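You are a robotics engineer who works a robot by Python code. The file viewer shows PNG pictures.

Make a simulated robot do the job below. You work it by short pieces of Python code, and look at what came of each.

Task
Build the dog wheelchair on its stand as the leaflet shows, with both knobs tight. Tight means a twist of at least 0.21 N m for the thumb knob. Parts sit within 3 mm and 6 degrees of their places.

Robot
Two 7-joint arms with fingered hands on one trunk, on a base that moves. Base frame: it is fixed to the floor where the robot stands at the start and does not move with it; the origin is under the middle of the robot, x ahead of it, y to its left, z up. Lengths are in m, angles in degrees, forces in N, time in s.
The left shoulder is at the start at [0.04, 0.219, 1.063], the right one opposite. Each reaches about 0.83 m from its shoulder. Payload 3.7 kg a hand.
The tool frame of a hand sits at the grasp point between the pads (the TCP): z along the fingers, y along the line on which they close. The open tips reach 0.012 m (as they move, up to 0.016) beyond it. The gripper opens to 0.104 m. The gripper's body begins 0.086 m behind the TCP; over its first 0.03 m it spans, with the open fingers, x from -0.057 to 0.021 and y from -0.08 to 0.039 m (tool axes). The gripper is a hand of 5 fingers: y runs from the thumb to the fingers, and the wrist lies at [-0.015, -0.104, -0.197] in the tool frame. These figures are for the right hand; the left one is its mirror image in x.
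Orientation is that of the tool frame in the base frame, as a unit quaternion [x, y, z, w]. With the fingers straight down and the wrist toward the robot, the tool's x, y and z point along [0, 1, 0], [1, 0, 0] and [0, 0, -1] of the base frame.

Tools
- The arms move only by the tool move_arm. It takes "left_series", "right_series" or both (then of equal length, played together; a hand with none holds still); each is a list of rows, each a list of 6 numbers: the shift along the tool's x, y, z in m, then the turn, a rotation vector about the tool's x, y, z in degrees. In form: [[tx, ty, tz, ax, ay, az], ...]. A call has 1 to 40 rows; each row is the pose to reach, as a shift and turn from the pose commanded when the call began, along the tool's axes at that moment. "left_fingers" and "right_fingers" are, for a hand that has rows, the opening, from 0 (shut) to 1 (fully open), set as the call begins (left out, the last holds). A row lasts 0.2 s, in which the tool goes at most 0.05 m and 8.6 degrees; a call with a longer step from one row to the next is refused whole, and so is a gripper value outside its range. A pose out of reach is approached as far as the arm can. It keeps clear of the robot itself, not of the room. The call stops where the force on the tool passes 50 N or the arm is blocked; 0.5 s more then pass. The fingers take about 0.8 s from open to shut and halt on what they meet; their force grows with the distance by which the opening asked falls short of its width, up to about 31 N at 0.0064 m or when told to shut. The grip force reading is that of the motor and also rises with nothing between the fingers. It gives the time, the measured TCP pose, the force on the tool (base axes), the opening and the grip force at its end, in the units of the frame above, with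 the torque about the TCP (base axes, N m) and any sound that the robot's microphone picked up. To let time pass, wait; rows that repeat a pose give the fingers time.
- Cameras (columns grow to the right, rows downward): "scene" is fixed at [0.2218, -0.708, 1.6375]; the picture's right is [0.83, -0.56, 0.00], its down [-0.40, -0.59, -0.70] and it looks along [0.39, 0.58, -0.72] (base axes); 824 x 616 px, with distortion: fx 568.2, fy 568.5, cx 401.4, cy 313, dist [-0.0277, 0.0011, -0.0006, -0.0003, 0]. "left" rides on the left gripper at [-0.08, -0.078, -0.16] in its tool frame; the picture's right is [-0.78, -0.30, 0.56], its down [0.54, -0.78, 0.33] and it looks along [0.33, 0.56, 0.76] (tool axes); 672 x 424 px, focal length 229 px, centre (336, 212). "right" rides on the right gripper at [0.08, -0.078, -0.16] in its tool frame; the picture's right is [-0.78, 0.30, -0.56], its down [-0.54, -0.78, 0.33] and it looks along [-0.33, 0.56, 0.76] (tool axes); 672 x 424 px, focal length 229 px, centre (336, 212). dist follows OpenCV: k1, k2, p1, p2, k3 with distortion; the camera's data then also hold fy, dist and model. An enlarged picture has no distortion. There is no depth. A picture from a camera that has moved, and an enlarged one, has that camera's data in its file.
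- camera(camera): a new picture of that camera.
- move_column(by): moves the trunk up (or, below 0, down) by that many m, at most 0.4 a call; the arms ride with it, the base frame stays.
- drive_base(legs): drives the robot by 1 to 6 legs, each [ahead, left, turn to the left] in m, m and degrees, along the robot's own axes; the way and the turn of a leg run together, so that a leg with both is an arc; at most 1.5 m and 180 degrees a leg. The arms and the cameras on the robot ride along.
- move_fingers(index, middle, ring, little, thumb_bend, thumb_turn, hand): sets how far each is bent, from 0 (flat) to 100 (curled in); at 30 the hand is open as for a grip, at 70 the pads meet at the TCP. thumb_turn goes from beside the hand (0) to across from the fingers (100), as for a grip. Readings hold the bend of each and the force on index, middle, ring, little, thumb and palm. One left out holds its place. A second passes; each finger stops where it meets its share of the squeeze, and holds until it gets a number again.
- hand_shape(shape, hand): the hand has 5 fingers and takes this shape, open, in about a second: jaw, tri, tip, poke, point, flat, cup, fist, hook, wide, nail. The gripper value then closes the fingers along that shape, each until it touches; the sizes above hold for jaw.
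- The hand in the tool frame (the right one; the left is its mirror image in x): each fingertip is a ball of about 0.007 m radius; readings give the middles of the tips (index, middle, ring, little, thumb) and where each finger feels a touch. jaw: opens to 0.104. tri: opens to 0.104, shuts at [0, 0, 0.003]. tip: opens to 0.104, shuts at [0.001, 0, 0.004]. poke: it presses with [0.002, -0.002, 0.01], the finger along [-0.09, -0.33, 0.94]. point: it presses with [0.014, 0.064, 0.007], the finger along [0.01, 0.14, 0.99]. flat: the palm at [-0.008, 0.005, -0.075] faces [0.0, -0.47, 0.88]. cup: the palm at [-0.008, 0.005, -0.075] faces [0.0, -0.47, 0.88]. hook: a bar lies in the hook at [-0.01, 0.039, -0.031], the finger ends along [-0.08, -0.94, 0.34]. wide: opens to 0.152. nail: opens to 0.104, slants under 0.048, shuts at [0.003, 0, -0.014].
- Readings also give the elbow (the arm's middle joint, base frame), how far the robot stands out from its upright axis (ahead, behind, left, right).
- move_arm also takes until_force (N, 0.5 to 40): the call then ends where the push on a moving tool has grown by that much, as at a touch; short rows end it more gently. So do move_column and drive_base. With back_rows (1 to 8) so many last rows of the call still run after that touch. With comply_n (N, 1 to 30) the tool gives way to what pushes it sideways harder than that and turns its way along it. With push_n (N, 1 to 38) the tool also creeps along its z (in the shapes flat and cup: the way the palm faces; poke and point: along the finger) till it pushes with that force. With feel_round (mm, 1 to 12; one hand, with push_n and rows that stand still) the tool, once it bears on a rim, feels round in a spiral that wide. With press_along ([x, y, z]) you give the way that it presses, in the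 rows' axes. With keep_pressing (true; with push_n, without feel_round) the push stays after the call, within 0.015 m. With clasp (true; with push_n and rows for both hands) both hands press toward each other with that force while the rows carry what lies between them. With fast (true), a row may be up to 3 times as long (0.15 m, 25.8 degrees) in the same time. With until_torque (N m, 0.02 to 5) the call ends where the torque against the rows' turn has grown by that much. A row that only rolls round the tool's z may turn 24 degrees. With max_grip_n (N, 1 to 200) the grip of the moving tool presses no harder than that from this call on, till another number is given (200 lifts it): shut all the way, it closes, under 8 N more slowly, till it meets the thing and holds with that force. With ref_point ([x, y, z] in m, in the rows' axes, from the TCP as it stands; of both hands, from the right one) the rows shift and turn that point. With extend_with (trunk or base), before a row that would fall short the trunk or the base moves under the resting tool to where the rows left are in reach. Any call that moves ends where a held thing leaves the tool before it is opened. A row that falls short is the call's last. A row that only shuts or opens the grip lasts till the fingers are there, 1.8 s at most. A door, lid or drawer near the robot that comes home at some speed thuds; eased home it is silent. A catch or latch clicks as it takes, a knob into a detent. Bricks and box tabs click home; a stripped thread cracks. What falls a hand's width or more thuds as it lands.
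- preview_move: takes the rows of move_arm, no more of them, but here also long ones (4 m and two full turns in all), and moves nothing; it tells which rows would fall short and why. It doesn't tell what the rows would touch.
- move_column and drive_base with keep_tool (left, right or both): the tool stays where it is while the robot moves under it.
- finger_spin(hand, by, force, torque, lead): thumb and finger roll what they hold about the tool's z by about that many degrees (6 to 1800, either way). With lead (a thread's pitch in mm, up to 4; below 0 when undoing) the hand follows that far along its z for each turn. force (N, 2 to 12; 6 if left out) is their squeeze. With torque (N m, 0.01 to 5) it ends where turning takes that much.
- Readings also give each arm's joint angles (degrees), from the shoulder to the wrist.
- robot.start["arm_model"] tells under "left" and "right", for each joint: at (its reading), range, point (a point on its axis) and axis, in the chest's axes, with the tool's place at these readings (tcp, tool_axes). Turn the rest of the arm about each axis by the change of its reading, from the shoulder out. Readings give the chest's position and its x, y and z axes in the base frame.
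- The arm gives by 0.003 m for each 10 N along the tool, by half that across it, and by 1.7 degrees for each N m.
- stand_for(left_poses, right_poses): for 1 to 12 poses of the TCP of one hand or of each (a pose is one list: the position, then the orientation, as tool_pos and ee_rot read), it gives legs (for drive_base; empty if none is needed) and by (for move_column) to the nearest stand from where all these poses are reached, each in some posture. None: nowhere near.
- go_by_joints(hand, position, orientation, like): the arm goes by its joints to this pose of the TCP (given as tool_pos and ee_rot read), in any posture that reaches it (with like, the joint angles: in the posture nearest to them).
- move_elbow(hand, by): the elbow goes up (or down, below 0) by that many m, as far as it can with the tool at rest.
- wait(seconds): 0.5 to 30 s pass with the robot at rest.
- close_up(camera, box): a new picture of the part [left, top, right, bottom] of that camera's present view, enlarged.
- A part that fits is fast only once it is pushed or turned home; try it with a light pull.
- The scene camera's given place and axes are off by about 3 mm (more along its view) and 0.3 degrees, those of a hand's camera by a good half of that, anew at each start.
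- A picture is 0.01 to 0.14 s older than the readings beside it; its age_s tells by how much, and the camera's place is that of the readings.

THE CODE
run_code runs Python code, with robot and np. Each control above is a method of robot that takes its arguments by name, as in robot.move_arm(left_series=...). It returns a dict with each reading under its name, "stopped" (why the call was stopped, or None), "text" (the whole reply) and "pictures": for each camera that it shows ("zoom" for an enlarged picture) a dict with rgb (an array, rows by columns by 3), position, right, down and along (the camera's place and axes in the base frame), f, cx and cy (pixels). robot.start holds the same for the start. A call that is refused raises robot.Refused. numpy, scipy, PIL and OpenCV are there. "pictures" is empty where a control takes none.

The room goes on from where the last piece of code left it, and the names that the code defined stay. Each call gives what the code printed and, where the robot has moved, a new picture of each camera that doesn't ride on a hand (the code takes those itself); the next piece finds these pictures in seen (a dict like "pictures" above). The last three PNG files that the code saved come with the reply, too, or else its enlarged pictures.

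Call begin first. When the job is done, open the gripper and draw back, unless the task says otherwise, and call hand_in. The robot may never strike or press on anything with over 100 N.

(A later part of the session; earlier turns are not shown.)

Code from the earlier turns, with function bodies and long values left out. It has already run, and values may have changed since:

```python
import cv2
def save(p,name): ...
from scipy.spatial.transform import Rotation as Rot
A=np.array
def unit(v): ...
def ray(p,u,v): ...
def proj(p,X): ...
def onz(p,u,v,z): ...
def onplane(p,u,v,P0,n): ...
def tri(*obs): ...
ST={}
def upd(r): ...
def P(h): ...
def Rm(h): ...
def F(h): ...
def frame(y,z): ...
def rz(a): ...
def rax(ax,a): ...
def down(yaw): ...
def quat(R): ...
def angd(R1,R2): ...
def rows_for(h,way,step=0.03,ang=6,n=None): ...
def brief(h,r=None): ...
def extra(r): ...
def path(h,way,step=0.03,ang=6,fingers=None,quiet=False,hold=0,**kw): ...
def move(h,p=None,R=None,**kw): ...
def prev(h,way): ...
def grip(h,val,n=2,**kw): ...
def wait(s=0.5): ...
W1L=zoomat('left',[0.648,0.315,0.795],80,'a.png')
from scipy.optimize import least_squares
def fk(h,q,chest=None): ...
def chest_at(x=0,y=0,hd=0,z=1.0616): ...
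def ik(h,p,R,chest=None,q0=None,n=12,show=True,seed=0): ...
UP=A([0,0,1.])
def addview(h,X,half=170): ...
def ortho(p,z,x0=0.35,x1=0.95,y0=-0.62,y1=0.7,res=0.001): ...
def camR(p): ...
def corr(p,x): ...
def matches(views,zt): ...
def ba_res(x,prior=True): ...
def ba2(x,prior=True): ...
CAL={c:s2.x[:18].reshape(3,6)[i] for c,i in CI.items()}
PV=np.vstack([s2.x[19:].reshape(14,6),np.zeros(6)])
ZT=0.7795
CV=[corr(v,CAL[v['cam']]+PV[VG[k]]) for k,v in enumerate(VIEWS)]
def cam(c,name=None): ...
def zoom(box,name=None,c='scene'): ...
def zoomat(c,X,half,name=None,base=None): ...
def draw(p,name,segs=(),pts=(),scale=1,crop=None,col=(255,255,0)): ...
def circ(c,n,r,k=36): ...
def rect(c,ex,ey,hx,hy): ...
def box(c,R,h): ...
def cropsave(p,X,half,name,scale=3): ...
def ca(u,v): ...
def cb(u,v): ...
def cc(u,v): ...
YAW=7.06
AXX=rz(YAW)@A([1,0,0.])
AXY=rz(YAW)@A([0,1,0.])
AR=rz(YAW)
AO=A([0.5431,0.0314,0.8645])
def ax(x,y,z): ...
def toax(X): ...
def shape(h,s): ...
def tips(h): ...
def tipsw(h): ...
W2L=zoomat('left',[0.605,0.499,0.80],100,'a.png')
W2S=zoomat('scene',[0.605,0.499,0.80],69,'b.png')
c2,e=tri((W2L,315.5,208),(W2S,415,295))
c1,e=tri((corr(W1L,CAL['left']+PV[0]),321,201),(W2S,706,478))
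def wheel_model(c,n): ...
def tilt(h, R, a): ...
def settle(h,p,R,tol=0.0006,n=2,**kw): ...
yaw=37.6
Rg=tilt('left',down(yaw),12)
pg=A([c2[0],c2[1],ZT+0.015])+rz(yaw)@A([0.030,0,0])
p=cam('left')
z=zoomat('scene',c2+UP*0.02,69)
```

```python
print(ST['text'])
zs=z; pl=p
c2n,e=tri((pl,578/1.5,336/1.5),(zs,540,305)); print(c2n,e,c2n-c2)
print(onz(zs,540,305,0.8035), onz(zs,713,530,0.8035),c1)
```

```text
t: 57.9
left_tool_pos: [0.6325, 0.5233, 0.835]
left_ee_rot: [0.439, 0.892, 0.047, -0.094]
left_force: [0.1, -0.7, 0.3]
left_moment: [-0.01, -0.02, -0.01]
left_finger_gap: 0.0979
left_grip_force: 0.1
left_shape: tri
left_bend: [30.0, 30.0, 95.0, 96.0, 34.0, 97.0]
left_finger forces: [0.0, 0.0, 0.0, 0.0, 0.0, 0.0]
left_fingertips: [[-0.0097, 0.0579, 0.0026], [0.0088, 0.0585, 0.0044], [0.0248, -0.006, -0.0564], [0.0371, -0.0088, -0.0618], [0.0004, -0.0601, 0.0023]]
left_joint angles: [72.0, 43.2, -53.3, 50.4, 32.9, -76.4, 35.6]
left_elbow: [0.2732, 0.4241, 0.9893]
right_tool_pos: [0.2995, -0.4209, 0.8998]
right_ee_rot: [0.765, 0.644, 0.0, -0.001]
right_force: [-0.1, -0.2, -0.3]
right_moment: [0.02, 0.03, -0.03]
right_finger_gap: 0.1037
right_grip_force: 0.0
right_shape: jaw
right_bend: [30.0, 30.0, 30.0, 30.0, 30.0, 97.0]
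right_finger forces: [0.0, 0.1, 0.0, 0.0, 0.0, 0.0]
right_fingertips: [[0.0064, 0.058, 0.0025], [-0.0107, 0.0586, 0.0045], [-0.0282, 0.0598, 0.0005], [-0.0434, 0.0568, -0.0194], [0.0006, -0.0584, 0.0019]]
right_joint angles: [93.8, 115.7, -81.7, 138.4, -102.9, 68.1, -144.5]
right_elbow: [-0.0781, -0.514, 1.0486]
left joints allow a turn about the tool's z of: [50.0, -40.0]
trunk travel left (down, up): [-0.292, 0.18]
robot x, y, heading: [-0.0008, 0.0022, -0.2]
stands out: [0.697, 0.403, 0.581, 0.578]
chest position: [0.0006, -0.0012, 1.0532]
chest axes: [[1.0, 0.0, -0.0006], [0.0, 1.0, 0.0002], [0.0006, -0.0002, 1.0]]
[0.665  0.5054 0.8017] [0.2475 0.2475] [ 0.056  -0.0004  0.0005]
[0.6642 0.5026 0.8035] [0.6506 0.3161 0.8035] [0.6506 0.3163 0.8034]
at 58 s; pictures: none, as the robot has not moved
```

```python
c2=A([0.665,0.5054,0.8025])
move('left',P('left')+UP*0.08,None,step=0.02)
Sf=cam('scene')
print('leg',onz(Sf,235,405,0),'table corner',onz(Sf,145,222,ZT),'edge',onz(Sf,400,492,ZT),onz(Sf,528,614,ZT),'base front',onz(Sf,278,590,0.2),onz(Sf,278,590,0.1))
print('rail1 pin',onz(Sf,302,175,0.795),'block',onz(Sf,354,203,0.805))
for y in (0.2,0.28):
  ch=chest_at(0.03,y,0,1.055)
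  print('base y',y)
  ik('left',A([c2[0],c2[1],ZT+0.015])+rz(-22.4)@A([0.030,0,0]),tilt('left',down(-22.4),12),ch,n=1)
  for yw in (7.3,67.3): ik('right',A([c1[0],c1[1],ZT+0.015])+rz(yw)@A([0.030,0,0]),tilt('right',down(yw),12),ch,n=3)
```

```text
left t=59.1 p=[0.6322 0.5232 0.9134] F=[-0.4 -0.2  0.3] M=[0.01 0.   0.04] gap=0.0979 grip=0.1 j=[ 81.  43. -54.  50.  34. -83.  31.]
   >> left joints allow a turn about the tool's z of: [50.0, -40.0]
   err mm [-0.3 -0.1 -1.6] deg None
leg [0.3836 0.5786 0.    ] table corner [0.3368 0.6198 0.7795] edge [ 0.4579 -0.3462  0.7795] [ 0.5015 -0.5991  0.7795] base front [ 0.2342 -0.145   0.2   ] [ 0.2353 -0.1057  0.1   ]
rail1 pin [0.7536 0.5619 0.795 ] block [0.7948 0.3544 0.805 ]
base y 0.2
  q [ 66.  39. -58.  68.  55. -60.  -2.] margin 55 elbow [0.31 0.6  0.96] wrist [0.59 0.51 0.99]
  no IK
  q [ 82. -14. -88.  29. -89.  47. 148.] margin 9 elbow [0.37 0.07 1.02] wrist [0.6  0.26 0.99]
  q [  74.  -16.  -56.   29. -121.   56.  145.] margin 7 elbow [0.36 0.08 0.99] wrist [0.6  0.26 0.99]
base y 0.28
  q [ 70.  33. -66.  70.  51. -61.  11.] margin 54 elbow [0.33 0.65 0.97] wrist [0.59 0.51 0.99]
  q [  88.   -7. -104.   46. -119.   63. -127.] margin 16 elbow [0.38 0.12 1.04] wrist [0.57 0.33 0.99]
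  q [ 82.  -6. -89.  46.  47. -69.  49.] margin 17 elbow [0.38 0.11 1.01] wrist [0.57 0.33 0.99]
  q [  99.   -2. -128.   51.  -46.   30.  143.] margin 19 elbow [0.38 0.08 1.09] wrist [0.6  0.26 0.99]
  q [  60.  -11.  -27.   51. -146.   73.  138.] margin 12 elbow [0.35 0.13 0.92] wrist [0.6  0.26 0.99]
at 59 s; pictures: scene
```

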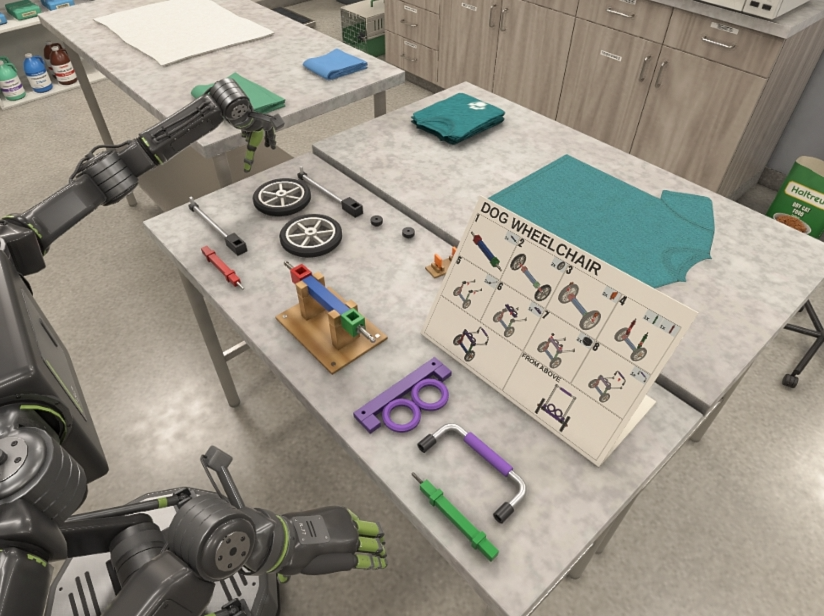

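```python
def bandok(p,zt=ZT):
    o=ortho(p,zt).astype(np.float32); g=o.mean(2); med=np.median(g[(g>110)])
    sat=(o.max(2)-o.min(2))/(g+1)
    bp=cv2.GaussianBlur(g,(0,0),1.5)-cv2.GaussianBlur(g,(0,0),8)
    bad=(g<0.72*med)|(sat>0.17)|(np.abs(bp)>14)
    return bp,cv2.dilate(bad.astype(np.uint8),np.ones((7,7)))==0
acc=0;ws=0
for k,v in enumerate(CV):
    bp,ok=bandok(v); w=ok*(1.0 if (k%2 or k>=28) else 0.3); acc=acc+bp*w; ws=ws+w
MAP=(acc/np.maximum(ws,1e-3)).astype(np.float32); MOK=ws>0.2
MOKb=cv2.boxFilter((~MOK).astype(np.float32),-1,(41,41))<1e-4
def refine(p,sr=10,verbose=True):
    bp,ok=bandok(p); okb=cv2.boxFilter((~ok).astype(np.float32),-1,(45,45))<1e-4; hs=20; a=[];b=[]
    for i in range(40,560,15):
      for j in range(40,1280,15):
        if not(okb[i,j] and MOKb[i,j]): continue
        c=cv2.matchTemplate(bp[i-hs-sr:i+hs+sr+1,j-hs-sr:j+hs+sr+1],MAP[i-hs:i+hs+1,j-hs:j+hs+1],cv2.TM_CCOEFF_NORMED); _,mx,_,(u,v)=cv2.minMaxLoc(c)
        if mx<0.8 or min(u,v)<1 or max(u,v)>2*sr-1: continue
        du=0.5*(c[v,u-1]-c[v,u+1])/(c[v,u-1]-2*mx+c[v,u+1]); dv=0.5*(c[v-1,u]-c[v+1,u])/(c[v-1,u]-2*mx+c[v+1,u])
        X=A([0.95-i*.001,0.7-j*.001,ZT]); a.append(X); b.append(X-A([v+dv-sr,u+du-sr,0])*.001)
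    if len(a)<6:
        if verbose: print('refine: too few',len(a))
        return np.zeros(6)
    a=A(a);b=A(b); R=camR(p); d=(b-p['position'])@R
    def res(x):
        o=p['position']+R@x[:3]*1e-3; w=d@(R@Rot.from_rotvec(np.radians(x[3:])).as_matrix()).T
        e=((o+w*((ZT-o[2])/w[:,2])[:,None]-a)[:,:2]*1000).ravel()/0.6
        return np.r_[np.sign(e)*np.sqrt(2*(np.sqrt(1+4*e*e)-1))/2,x/A([1.5,1.5,1.5,.1,.1,.1])]
    s=least_squares(res,np.zeros(6))
    if verbose: print('refine',p.get('cam'),len(a),'shift mm (base)',(R@s.x[:3]).round(2),'rot',(R@s.x[3:]).round(2),'res',np.median(np.abs(s.fun[:-6])).round(2))
    return s.x
print('other table',onz(Sf,210,148,0.9),onz(Sf,210,148,0.78))
refine(cam('left')); refine(W2L); refine(cam('scene'))
move('left',[0.55,0.33,0.97],down(0),step=0.025)
refine(cam('left'))
r=upd(robot.drive_base(legs=[[0.04,0.16,0]])); extra(r); print(ST['robot x, y, heading'],ST['chest position']); brief('left'); brief('right')
refine(cam('left'));
```

```text
other table [0.5526 0.6531 0.9   ] [0.607  0.8756 0.78  ]
refine left 16 shift mm (base) [-0.08 -0.5  -1.26] rot [-0.04  0.01  0.01] res 0.23
refine: too few 1
refine scene 365 shift mm (base) [-0.06 -0.18  0.22] rot [0.01 0.   0.  ] res 0.19
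left t=61.5 p=[0.5468 0.3311 0.9697] F=[0.3 0.5 0. ] M=[0.03 0.01 0.  ] gap=0.0979 grip=0.0 j=[ 72.  55. -42.  96.  62. -91.  29.]
   >> left joints allow a turn about the tool's z of: [100.0, -130.0]
   err mm [-3.2  1.1 -0.3] deg 0.41
refine left 283 shift mm (base) [-1.12  0.25  0.15] rot [ 0.01 -0.02 -0.03] res 0.16
[0.0423, 0.1676, -0.0] [0.0414, 0.1654, 1.0559]
left t=63.4 p=[0.5885 0.4967 0.9701] F=[ 0.6  0.3 -0.5] M=[-0.03  0.05  0.01] gap=0.0979 grip=0.1 j=[ 72.  55. -42.  96.  62. -91.  28.]
right t=63.4 p=[ 0.3402 -0.256   0.8993] F=[-1.  -0.1  0.3] M=[-0.03 -0.03  0.  ] gap=0.1037 grip=0.1 j=[  94.  116.  -82.  138. -103.   68. -144.]
refine left 65 shift mm (base) [-0.07 -0.88 -0.16] rot [ 0.06  0.01 -0.04] res 0.18
at 63 s; pictures: scene
```

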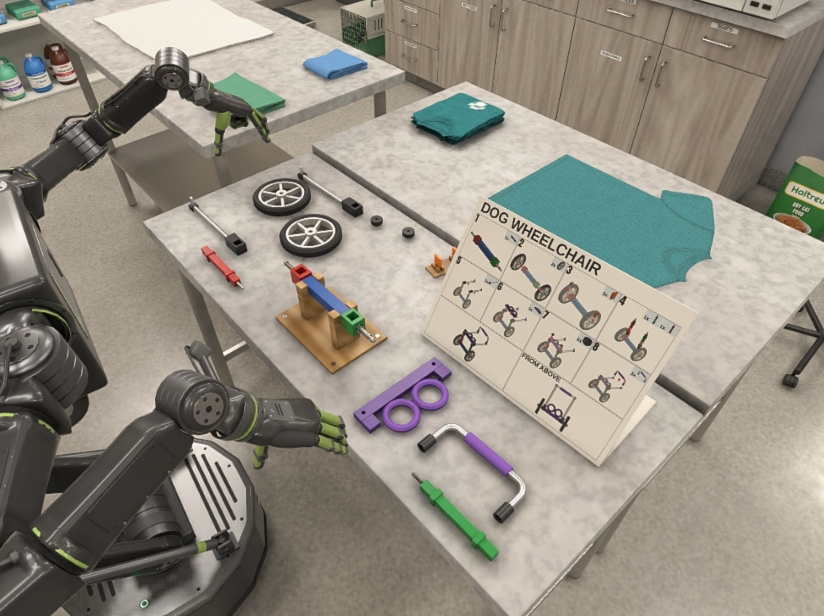

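```python
yaw=-22.4; Rg=tilt('left',down(yaw),12); pg=A([c2[0],c2[1],ZT+0.015])+rz(yaw)@A([0.029,0,0])
move('left',pg+UP*0.08,Rg,step=0.02)
move('left',pg+UP*0.04,Rg,step=0.01); settle('left',pg+UP*0.04,Rg)
pl=zoomat('left',c2,150); draw(pl,'a.png',wheel_model(c2-UP*0.012,UP),pts=tipsw('left')[[0,1,4]]-UP*0.04,scale=1.5)
zs=zoomat('scene',c2+UP*0.02,69); draw(zs,'b.png',wheel_model(c2-UP*0.012,UP),pts=tipsw('left')[[0,1,4]]);
```

```text
left t=65.5 p=[0.6914 0.4926 0.8744] F=[-0.2  0.7  0.2] M=[ 0.05 -0.01 -0.01] gap=0.0979 grip=0.1 j=[ 70.  42. -49.  71.  57. -72.  -7.]
   >> left joints allow a turn about the tool's z of: [50.0, -120.0]
   err mm [-0.4 -1.7 -0.1] deg 0.39
left t=66.8 p=[0.6937 0.4931 0.8346] F=[-0.2  0.  -0.6] M=[ 0.02 -0.04 -0.02] gap=0.0979 grip=0.1 j=[ 65.  42. -49.  71.  56. -67.  -7.]
   >> left joints allow a turn about the tool's z of: [50.0, -120.0]
   err mm [ 1.9 -1.2  0.1] deg 0.36
left t=67.8 p=[0.692  0.4951 0.8354] F=[ 0.   0.  -0.1] M=[-0.01 -0.02  0.  ] gap=0.0979 grip=0.0 j=[ 65.  42. -49.  71.  57. -67.  -7.]
   err mm [0.2 0.8 0.9] 0.25
at 68 s; pictures: scene, a.png, b.png
```

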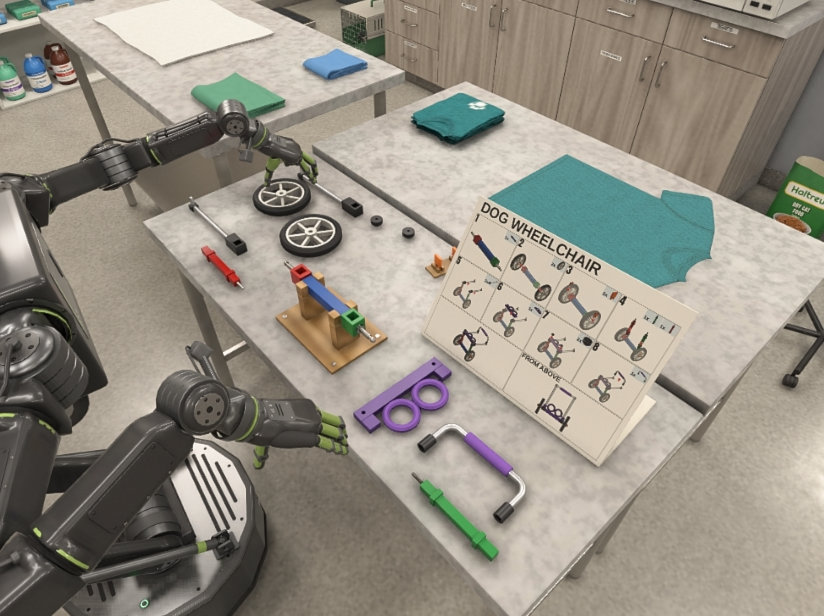

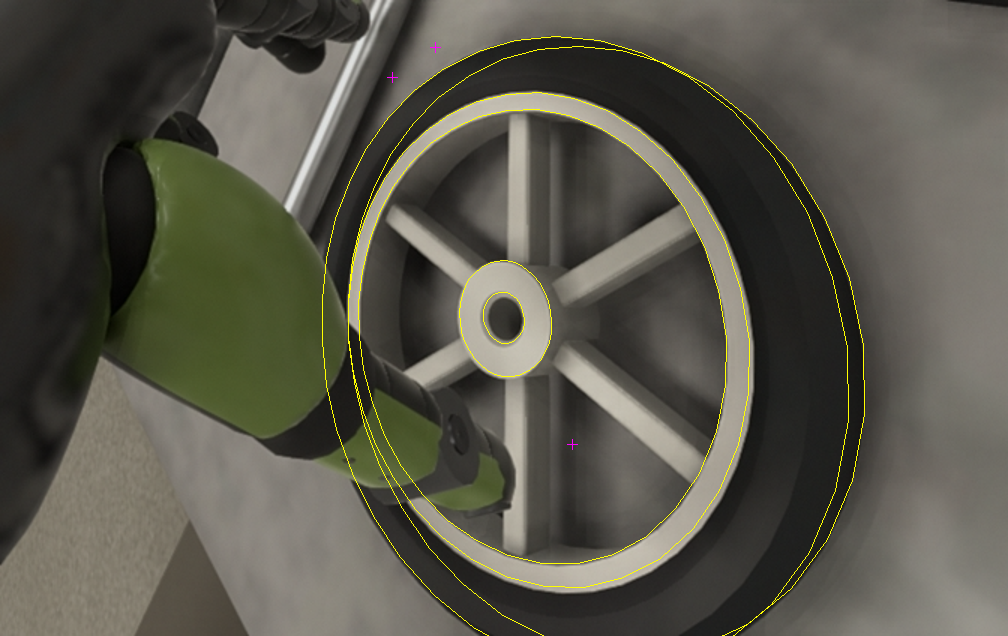

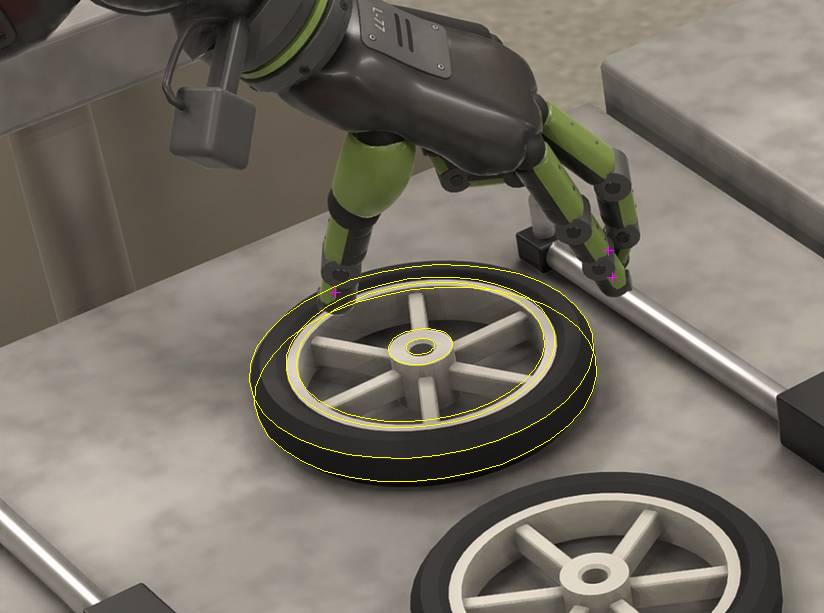

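```python
move('left',pg,Rg,step=0.005,until_force=4)
print(tipsw('left')[[0,1,4]],ST['left_finger forces'])
pl=zoomat('left',c2,150); draw(pl,'a.png',wheel_model(c2-UP*0.012,UP),scale=1.5)
zs=zoomat('scene',c2+UP*0.02,69,'b.png')
```

```text
left t=70.0 p=[0.6911 0.4948 0.7938] F=[ 0.  -0.4  0.2] M=[0.01 0.   0.01] gap=0.0979 grip=0.0 j=[ 61.  42. -49.  70.  55. -62.  -7.]
   >> left joints allow a turn about the tool's z of: [50.0, -120.0]
   err mm [-0.7  0.5 -0.7] deg 0.37
[[0.7413 0.4645 0.7896]
 [0.7488 0.4814 0.7916]
 [0.6358 0.5184 0.7913]] [0.0, 0.1, 0.1, 0.0, 0.1, 0.0]
at 70 s; pictures: scene, a.png, b.png
```

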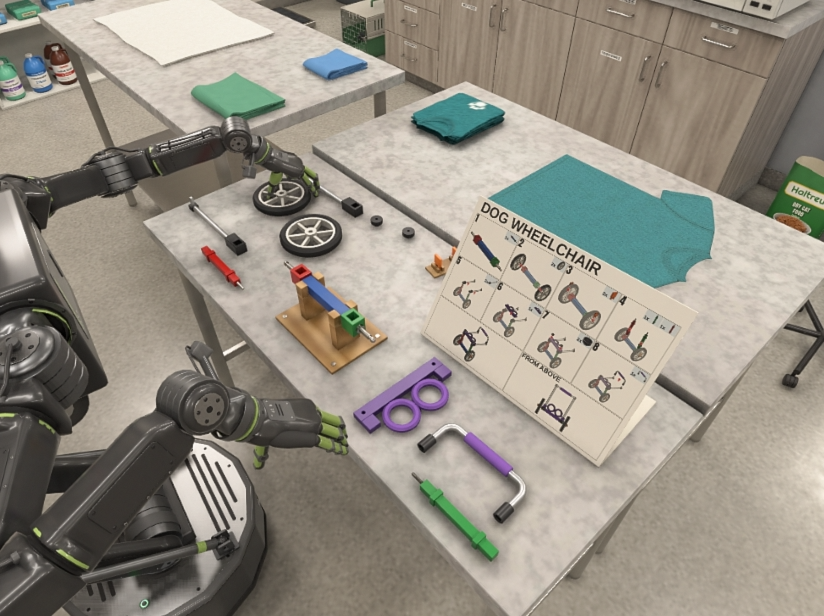

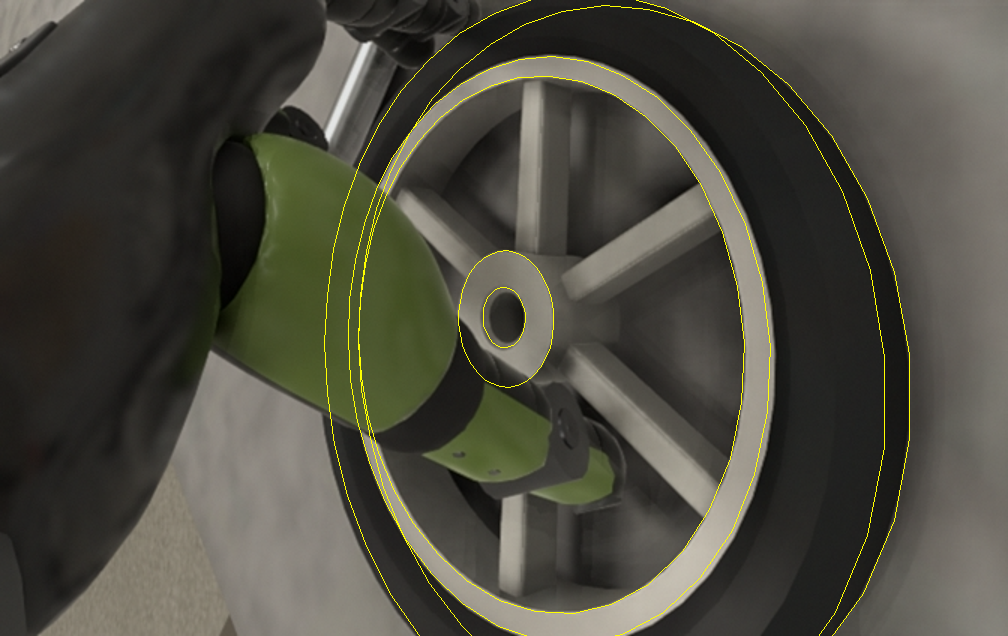

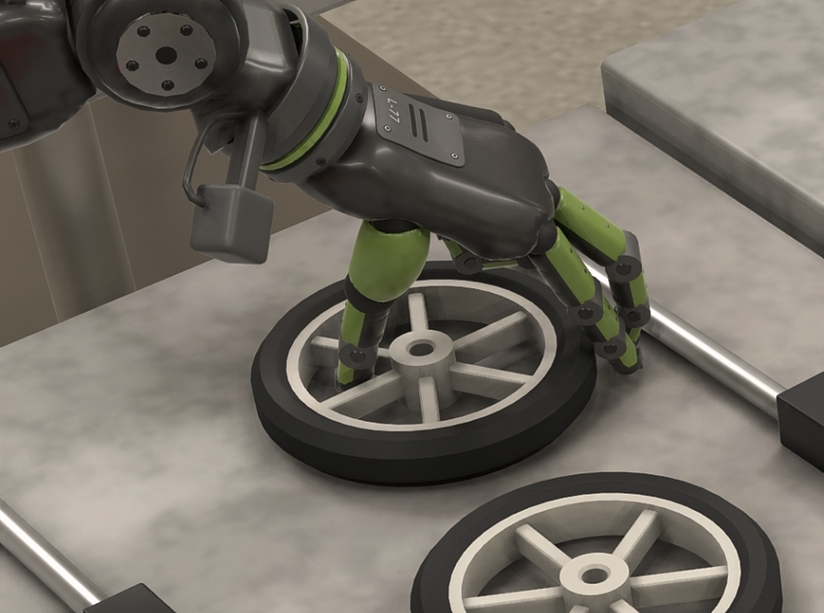

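```python
grip('left',0.0,n=4,max_grip_n=20)
print(tips('left').tolist(),ST['left_finger forces']); print([l for l in ST['text'].split('\n') if 'touch' in l])
move('left',P('left')+UP*0.03,None,step=0.006)
wait(1); brief('left'); print(tips('left').tolist(),ST['left_finger forces'])
pl=zoomat('left',c2+UP*0.03,150); draw(pl,'a.png',wheel_model(c2+UP*0.018,UP),scale=1.5)
zs=zoomat('scene',c2+UP*0.03,69); draw(zs,'b.png',wheel_model(c2+UP*0.018,UP));
```

```text
left t=71.7 p=[0.6914 0.4949 0.7942] F=[ 0.5 -0.3  0.8] M=[-0.02  0.03 -0.04] gap=0.0799 grip=20.2 j=[ 61.  42. -49.  70.  55. -62.  -7.]
   >> left joints allow a turn about the tool's z of: [50.0, -120.0]
[[-0.0086, 0.0529, 0.0039], [0.0087, 0.0544, 0.0044], [0.0249, -0.0071, -0.0575], [0.0359, -0.007, -0.0641], [-0.0004, -0.044, 0.003]] [9.7, 8.4, 0.0, 0.1, 17.2, 0.0]
['left_touch: [[-0.0085, 0.0474, -0.0054], [0.0083, 0.0493, 0.0041], -, -, [-0.0008, -0.0414, 0.0008]]']
left t=73.3 p=[0.6918 0.4951 0.8236] F=[-0.8 -0.5 -1.6] M=[-0.05 -0.03  0.02] gap=0.0735 grip=20.3 j=[ 64.  43. -50.  71.  57. -65.  -7.]
   >> left joints allow a turn about the tool's z of: [50.0, -120.0]
   err mm [ 0.4  0.2 -0.6] deg None
left t=74.3 p=[0.6919 0.4954 0.8233] F=[ 0.   0.2 -1.7] M=[-0.02 -0.03 -0.02] gap=0.0735 grip=20.1 j=[ 64.  43. -50.  71.  57. -65.  -7.]
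[[-0.0086, 0.0529, 0.0039], [0.0087, 0.0544, 0.0044], [0.0253, -0.005, -0.0658], [0.0367, -0.0063, -0.0708], [-0.0014, -0.0438, 0.0023]] [11.0, 9.7, 0.1, 0.0, 20.4, 0.0]
at 74 s; pictures: scene, a.png, b.png
```

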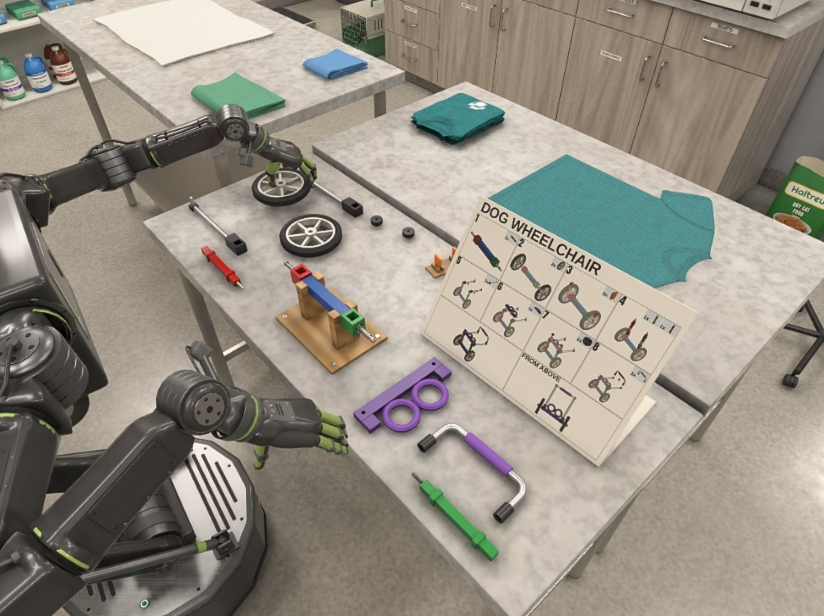

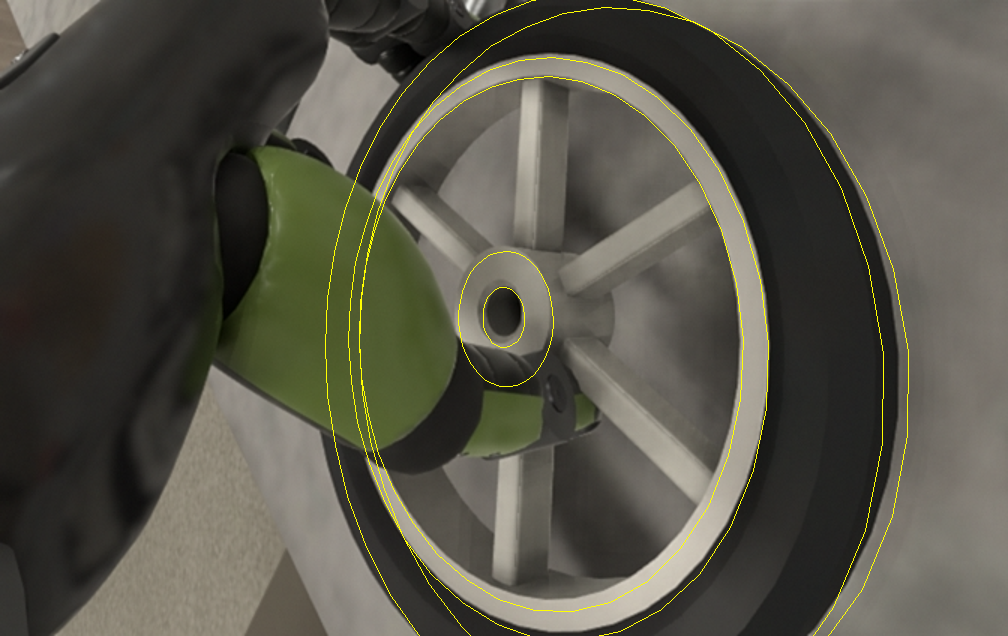

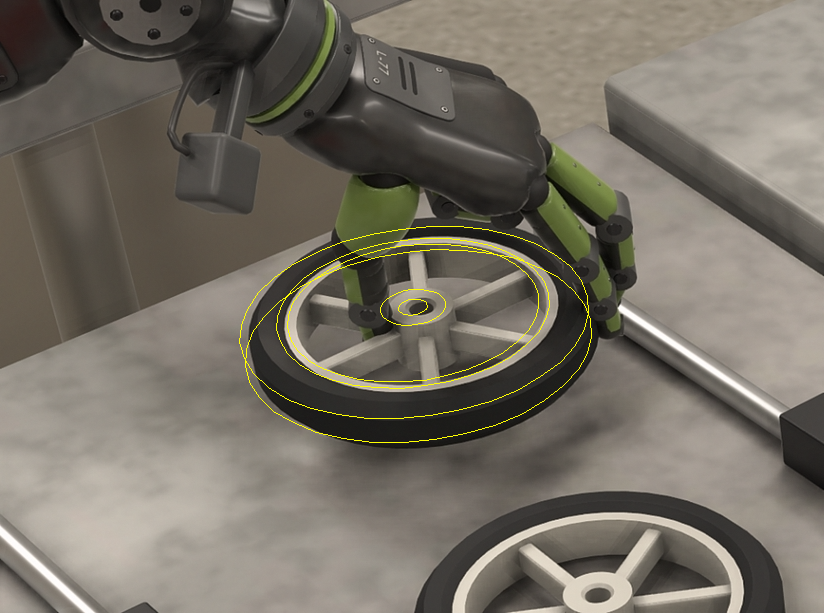

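```python
WH={'left':(Rg.T@(c2-UP*0.011-pg)+A([0,0.003,0]), Rg.T@(-UP))}  # middle, axis (away from the hand) in the tool frame
print(WH)
move('left',P('left')+UP*0.13,None,step=0.015)
Rmnt=tilt('left',frame(AXX,-AXY),12)
def tcp_for(R,cw,ct): return A(cw)-R@A(ct)
p1=tcp_for(Rmnt,ax(0,0.20,0.10),WH['left'][0]); p2=tcp_for(Rmnt,ax(0,0.19,0.0),WH['left'][0]); p3=tcp_for(Rmnt,ax(0,0.12,0.0),WH['left'][0])
prev('left',[(p1,Rmnt),(p2,Rmnt),(p3,Rmnt)])
ik('left',p3,Rmnt,n=3)
```

```text
{'left': (array([-0.0006, -0.026 ,  0.0029]), array([-0.2079,  0.    ,  0.9781]))}
left t=76.5 p=[0.6907 0.4936 0.9537] F=[-0.4  0.4 -1.8] M=[-0.01 -0.01  0.02] gap=0.0734 grip=19.9 j=[ 79.  40. -48.  68.  59. -80.  -9.]
   >> left joints allow a turn about the tool's z of: [40.0, -120.0]
   err mm [-1.2 -1.8  0.4] deg None
every row is in reach
left fingertips at the last pose, as now bent (base frame): [[0.606, 0.16, 0.871], [0.607, 0.164, 0.853], [0.54, 0.228, 0.853], [0.538, 0.235, 0.842], [0.509, 0.151, 0.863]]
  q [ 23.  26. -34. 109.  44. -31.  76.] margin 35 elbow [0.21 0.51 0.8 ] wrist [0.43 0.34 0.89]
  q [  79.   43. -109.  109.  140.   27.   22.] margin 24 elbow [0.32 0.59 1.  ] wrist [0.43 0.34 0.89]
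  q [  16.   12.  -18.  109. -131.   44. -124.] margin 33 elbow [0.18 0.44 0.76] wrist [0.43 0.34 0.89]
at 77 s; pictures: scene
```

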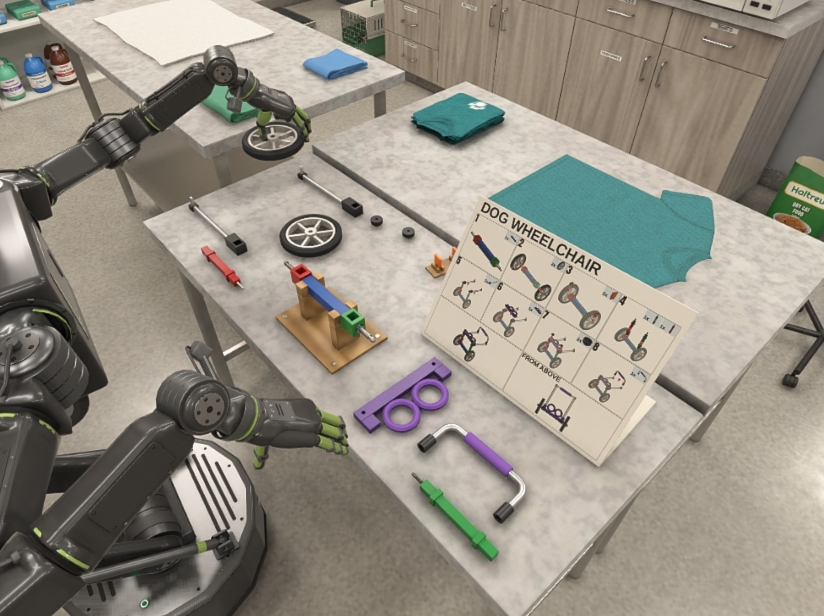

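```python
move('left',p1,Rmnt,step=0.02,ang=4); print(ST['left_elbow'],ST['chest position'])
def inhand(h,c,n): return P(h)+Rm(h)@c, Rm(h)@n
cw,nw=inhand('left',*WH['left'])
pl=zoomat('left',cw,150); draw(pl,'a.png',wheel_model(cw,-nw),scale=1.5)
zs=zoomat('scene',cw,69); draw(zs,'b.png',wheel_model(cw,nw));
```

```text
left t=82.3 p=[0.5443 0.2383 0.9634] F=[ 0.2  0.2 -0.6] M=[ 0.03 -0.01 -0.01] gap=0.0727 grip=20.0 j=[ 28.  38. -22. 119.  61. -43.  77.]
   >> left joints allow a turn about the tool's z of: [20.0, -130.0]
   err mm [ 0.3  2.2 -1.1] deg 0.61
[0.22, 0.5727, 0.8438] [0.0414, 0.1641, 1.0553]
at 82 s; pictures: scene, a.png, b.png
```

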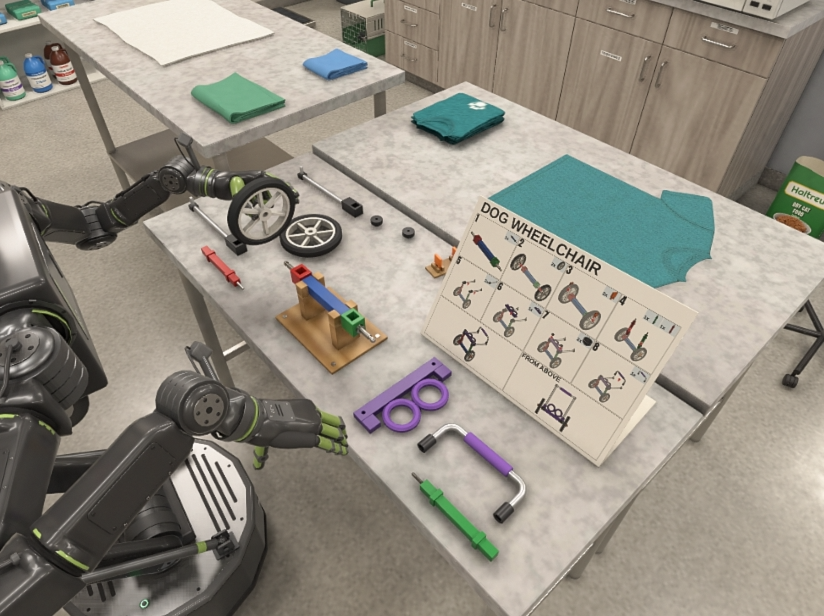

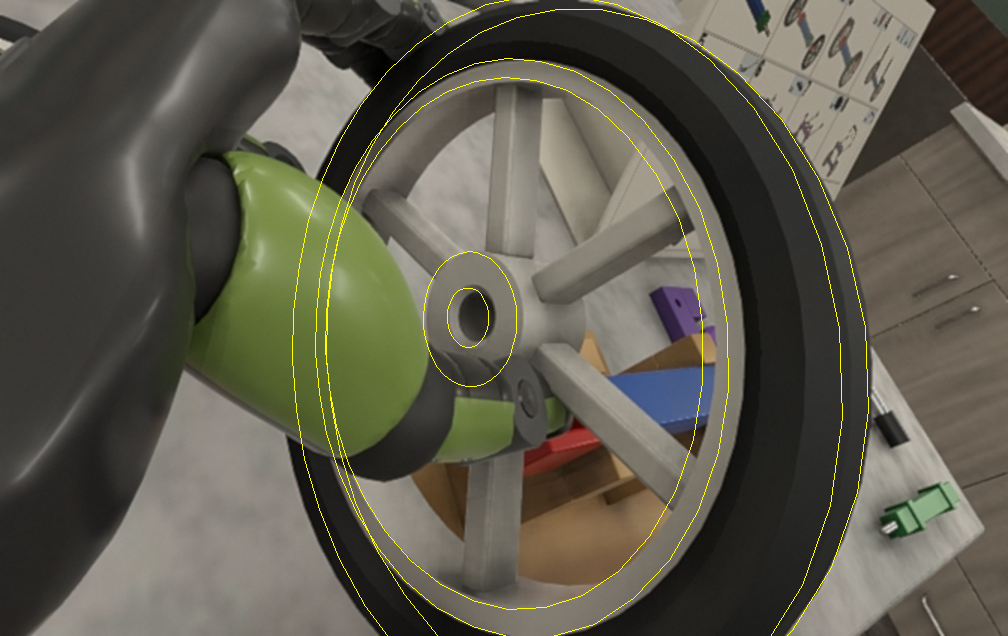

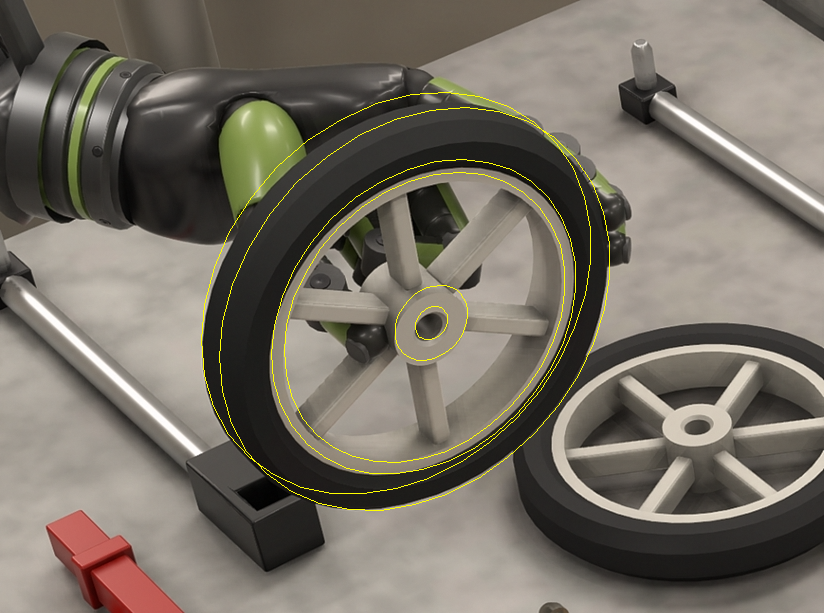

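```python
from scipy.ndimage import map_coordinates, gaussian_filter
r=upd(robot.move_elbow(hand='left',by=0.12)); brief('left'); extra(r); print(ST['left_elbow'])
def edgefit(views,model,x0,sig,ranges=(14,8,4,3),thr=4,verbose=True):
    # model(x,k)-> list of (pts Nx3, outward 3D dirs Nx3, polarity[+1: darker outward, -1: brighter outward, 0 any])
    x=A(x0,float); x00=x.copy(); G=[[gaussian_filter(v['rgb'][...,c].astype(np.float32),1.0) for c in range(3)] for v in views]
    for rg in ranges:
        obs=[]
        for k,v in enumerate(views):
            H,W=v['rgb'].shape[:2]
            for ci,(pts,out,tan,pol) in enumerate(model(x,k)):
                uv=proj(v,pts); t=proj(v,pts+tan*1e-4)-uv; t/=np.linalg.norm(t,axis=1)[:,None]+1e-12
                n=np.c_[-t[:,1],t[:,0]]; n*=np.sign(((proj(v,pts+out*1e-4)-uv)*n).sum(1)+1e-12)[:,None]
                s=np.arange(-rg,rg+.01,0.25); Q=uv[:,None]+s[None,:,None]*n[:,None]-0.5
                I=np.stack([map_coordinates(g,[Q[...,1],Q[...,0]],order=1,mode='nearest') for g in G[k]],-1)
                D=(I[:,4:]-I[:,:-4]); ss=s[2:-2]
                sc=np.linalg.norm(D,axis=2)/1.73 if pol==0 else -pol*D.mean(2)
                j=sc.argmax(1); ok=(sc.max(1)>thr)&(j>0)&(j<len(ss)-1)&(uv[:,0]>3)&(uv[:,0]<W-3)&(uv[:,1]>3)&(uv[:,1]<H-3)
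                obs.append((k,ci,ok,uv+ss[j][:,None]*n,n))
        def res(x):
            ms=[model(x,k) for k in range(len(views))]
            e=np.concatenate([((proj(views[k],ms[k][ci][0])-q)*n).sum(1)[ok] for k,ci,ok,q,n in obs]); c=max(0.5,rg/6)
            return np.r_[np.sign(e)*np.sqrt(np.log1p((e/c)**2)),(x-x00)/sig]
        s=least_squares(res,x,x_scale=sig); x=s.x
    e=np.sqrt(np.expm1(s.fun[:-len(x)]**2))*max(0.5,rg/6)
    if verbose: print('edgefit n',len(e),'med px',np.median(e).round(2),'inl',(e<1).mean().round(2),'x',x.round(3))
    return x
def circ_e(c,n,r,pol,k=60,a0=None):
    n=unit(n); a=unit(np.cross(n,[0.3,0.5,0.81])); b=np.cross(n,a); t=np.linspace(0,2*np.pi,k,endpoint=False)
    o=np.cos(t)[:,None]*a+np.sin(t)[:,None]*b
    return (A(c)+r*o,o,np.cross(n,o),pol)
WR=[0.0585,0.010]
def fit_wheel(views,c,n,free=False,shifts=True):
    n=unit(n); a=unit(np.cross(n,[0.3,0.5,0.81])); b=np.cross(n,a)
    def pose(x): return c+x[:3]*1e-3, unit(n+np.radians(x[3])*a+np.radians(x[4])*b)
    def model(x,k):
        cc,nn=pose(x); s=np.sign((views[k]['position']-c)@n)
        return [circ_e(cc+s*nn*(WR[1]+x[6]*1e-3),nn,WR[0]+x[5]*1e-3,1,90),circ_e(cc+s*nn*0.012,nn,0.014,0,30)]
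    x=edgefit(views,model,np.zeros(7),A([5,5,5,5,5]+([1,1] if free else [.01,.01])))
    return pose(x)
print(fit_wheel([W2L,W2S],A([0.609,0.5057,0.7893]),UP,free=True))
cw,nw=inhand('left',*WH['left'])
pl=zoomat('left',cw,150); zs=zoomat('scene',cw,69)
for vs in ([pl],[zs],[pl,zs]):
    c,n=fit_wheel(vs,cw,nw); print(toax(c),AR.T@n)
draw(pl,'a.png',wheel_model(c,-n),scale=1.5); draw(zs,'b.png',wheel_model(c,n));
```

```text
left t=83.8 p=[0.5437 0.2381 0.9636] F=[-0.4 -0.6 -0.8] M=[ 0.04 -0.05 -0.01] gap=0.0727 grip=20.5 j=[ 53.  59. -59. 119.  47. -19. 109.]
[0.2326, 0.6467, 0.9598]
edgefit n 240 med px 0.42 inl 0.86 x [-0.191  0.176  0.243  0.256 -0.361  1.003 -0.837]
(array([0.6088, 0.5059, 0.7895]), array([-0.0006,  0.0077,  1.    ]))
edgefit n 89 med px 0.22 inl 0.83 x [-0.287 -0.587  1.223 -1.306  3.035 -0.    -0.001]
[-0.0004  0.2017  0.1003] [-0.0062 -0.9979 -0.0638]
edgefit n 114 med px 0.21 inl 0.84 x [-0.733 -2.418  2.005 -1.076  3.063  0.    -0.002]
[-0.001   0.1999  0.101 ] [-0.01   -0.998  -0.0626]
edgefit n 200 med px 0.3 inl 0.82 x [-0.256 -0.994  1.05  -1.07   3.101  0.023  0.004]
[-0.0004  0.2013  0.1001] [-0.0104 -0.9979 -0.0632]
at 84 s; pictures: scene, a.png, b.png
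```

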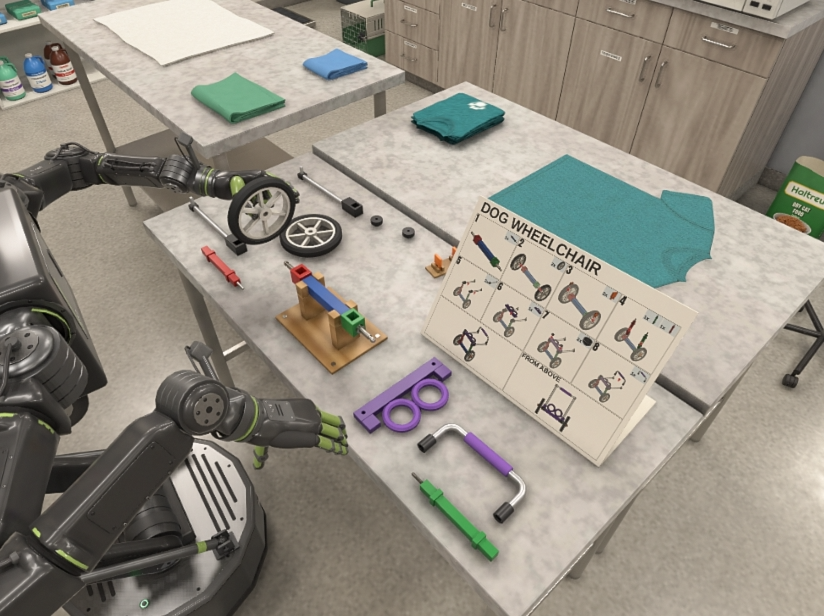

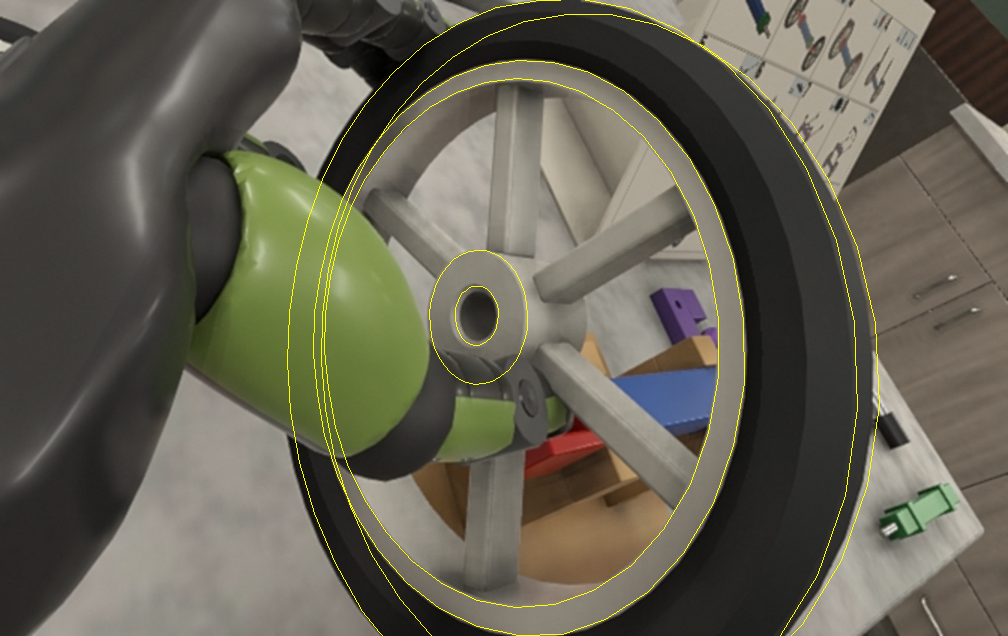

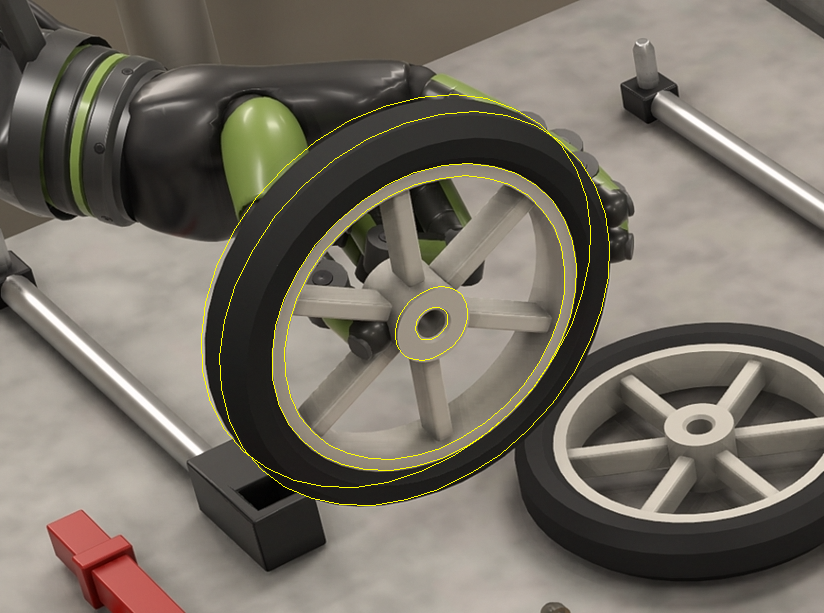

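```python
def setWH(h,c,n): WH[h]=(Rm(h).T@(c-P(h)),Rm(h).T@n)
def align(a,b):
    a=unit(a);b=unit(b); v=np.cross(a,b); s=np.linalg.norm(v)
    return np.eye(3) if s<1e-9 else Rot.from_rotvec(v/s*np.arctan2(s,a@b)).as_matrix()
def wheel_target(h,y,z=0,x=0):
    s=1 if h=='left' else -1
    R=align(Rm(h)@WH[h][1],-s*AXY)@Rm(h); return tcp_for(R,ax(x,s*y,z),WH[h][0]),R
setWH('left',c,n)
p,R=wheel_target('left',0.175,0.04); move('left',p,R,step=0.012)
p,R=wheel_target('left',0.168,0.0); move('left',p,R,step=0.005,until_force=4); print(ST['left_elbow'])
def look_wheel(h,show=True):
    cw,nw=inhand(h,*WH[h]); pl=zoomat(h,cw,150); zs=zoomat('scene',cw,69)
    for vs in ([pl],[zs],[pl,zs]):
        c,n=fit_wheel(vs,cw,nw); print('   ',toax(c)*1000,AR.T@n)
    if show:
        s=1 if h=='left' else -1
        m=[circ(ax(0,s*y,0),AXY,r) for y,r in((0.108,0.008),(0.1335,0.004),(0.1465,0.0022))]
        sg=lambda v: np.sign((v['position']-c)@n)
        draw(pl,'a.png',wheel_model(c,sg(pl)*n)+m,scale=1.5); draw(zs,'b.png',wheel_model(c,sg(zs)*n)+m,scale=1.3)
    return c,n
c,n=look_wheel('left')
```

```text
left t=85.4 p=[0.5468 0.2134 0.9029] F=[ 0.7 -0.8 -1.7] M=[ 0.01 -0.04  0.01] gap=0.0727 grip=20.4 j=[ 38.  50. -52. 114.  33. -15. 110.]
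   >> left joints allow a turn about the tool's z of: [360.0, -170.0]
   err mm [-0.5  1.1 -0.4] deg 0.1
left t=87.6 p=[0.5479 0.2039 0.8628] F=[ 0.  -0.3 -1.9] M=[-0.01 -0.05  0.03] gap=0.0726 grip=19.6 j=[ 33.  46. -52. 110.  30. -12. 108.]
   >> left joints allow a turn about the tool's z of: [360.0, -180.0]
   err mm [-0.2 -1.4 -0.5] deg 0.08
[0.2192, 0.6021, 0.8682]
edgefit n 87 med px 0.23 inl 0.86 x [ 1.166  0.175  0.763 -0.256 -0.759 -0.    -0.001]
    [  0.7951 166.5909   0.2633] [ 0.0105 -0.9999  0.0095]
edgefit n 108 med px 0.24 inl 0.82 x [-1.188 -1.418  3.531 -0.113 -0.683 -0.    -0.002]
    [ -1.737  165.299    3.0318] [ 0.0077 -0.9999  0.0093]
edgefit n 174 med px 0.54 inl 0.8 x [-0.021  1.56   1.079  0.161 -0.704  0.007 -0.001]
    [ -0.2134 168.1112   0.5797] [ 0.0035 -0.9999  0.0116]
at 88 s; pictures: scene, a.png, b.png
```

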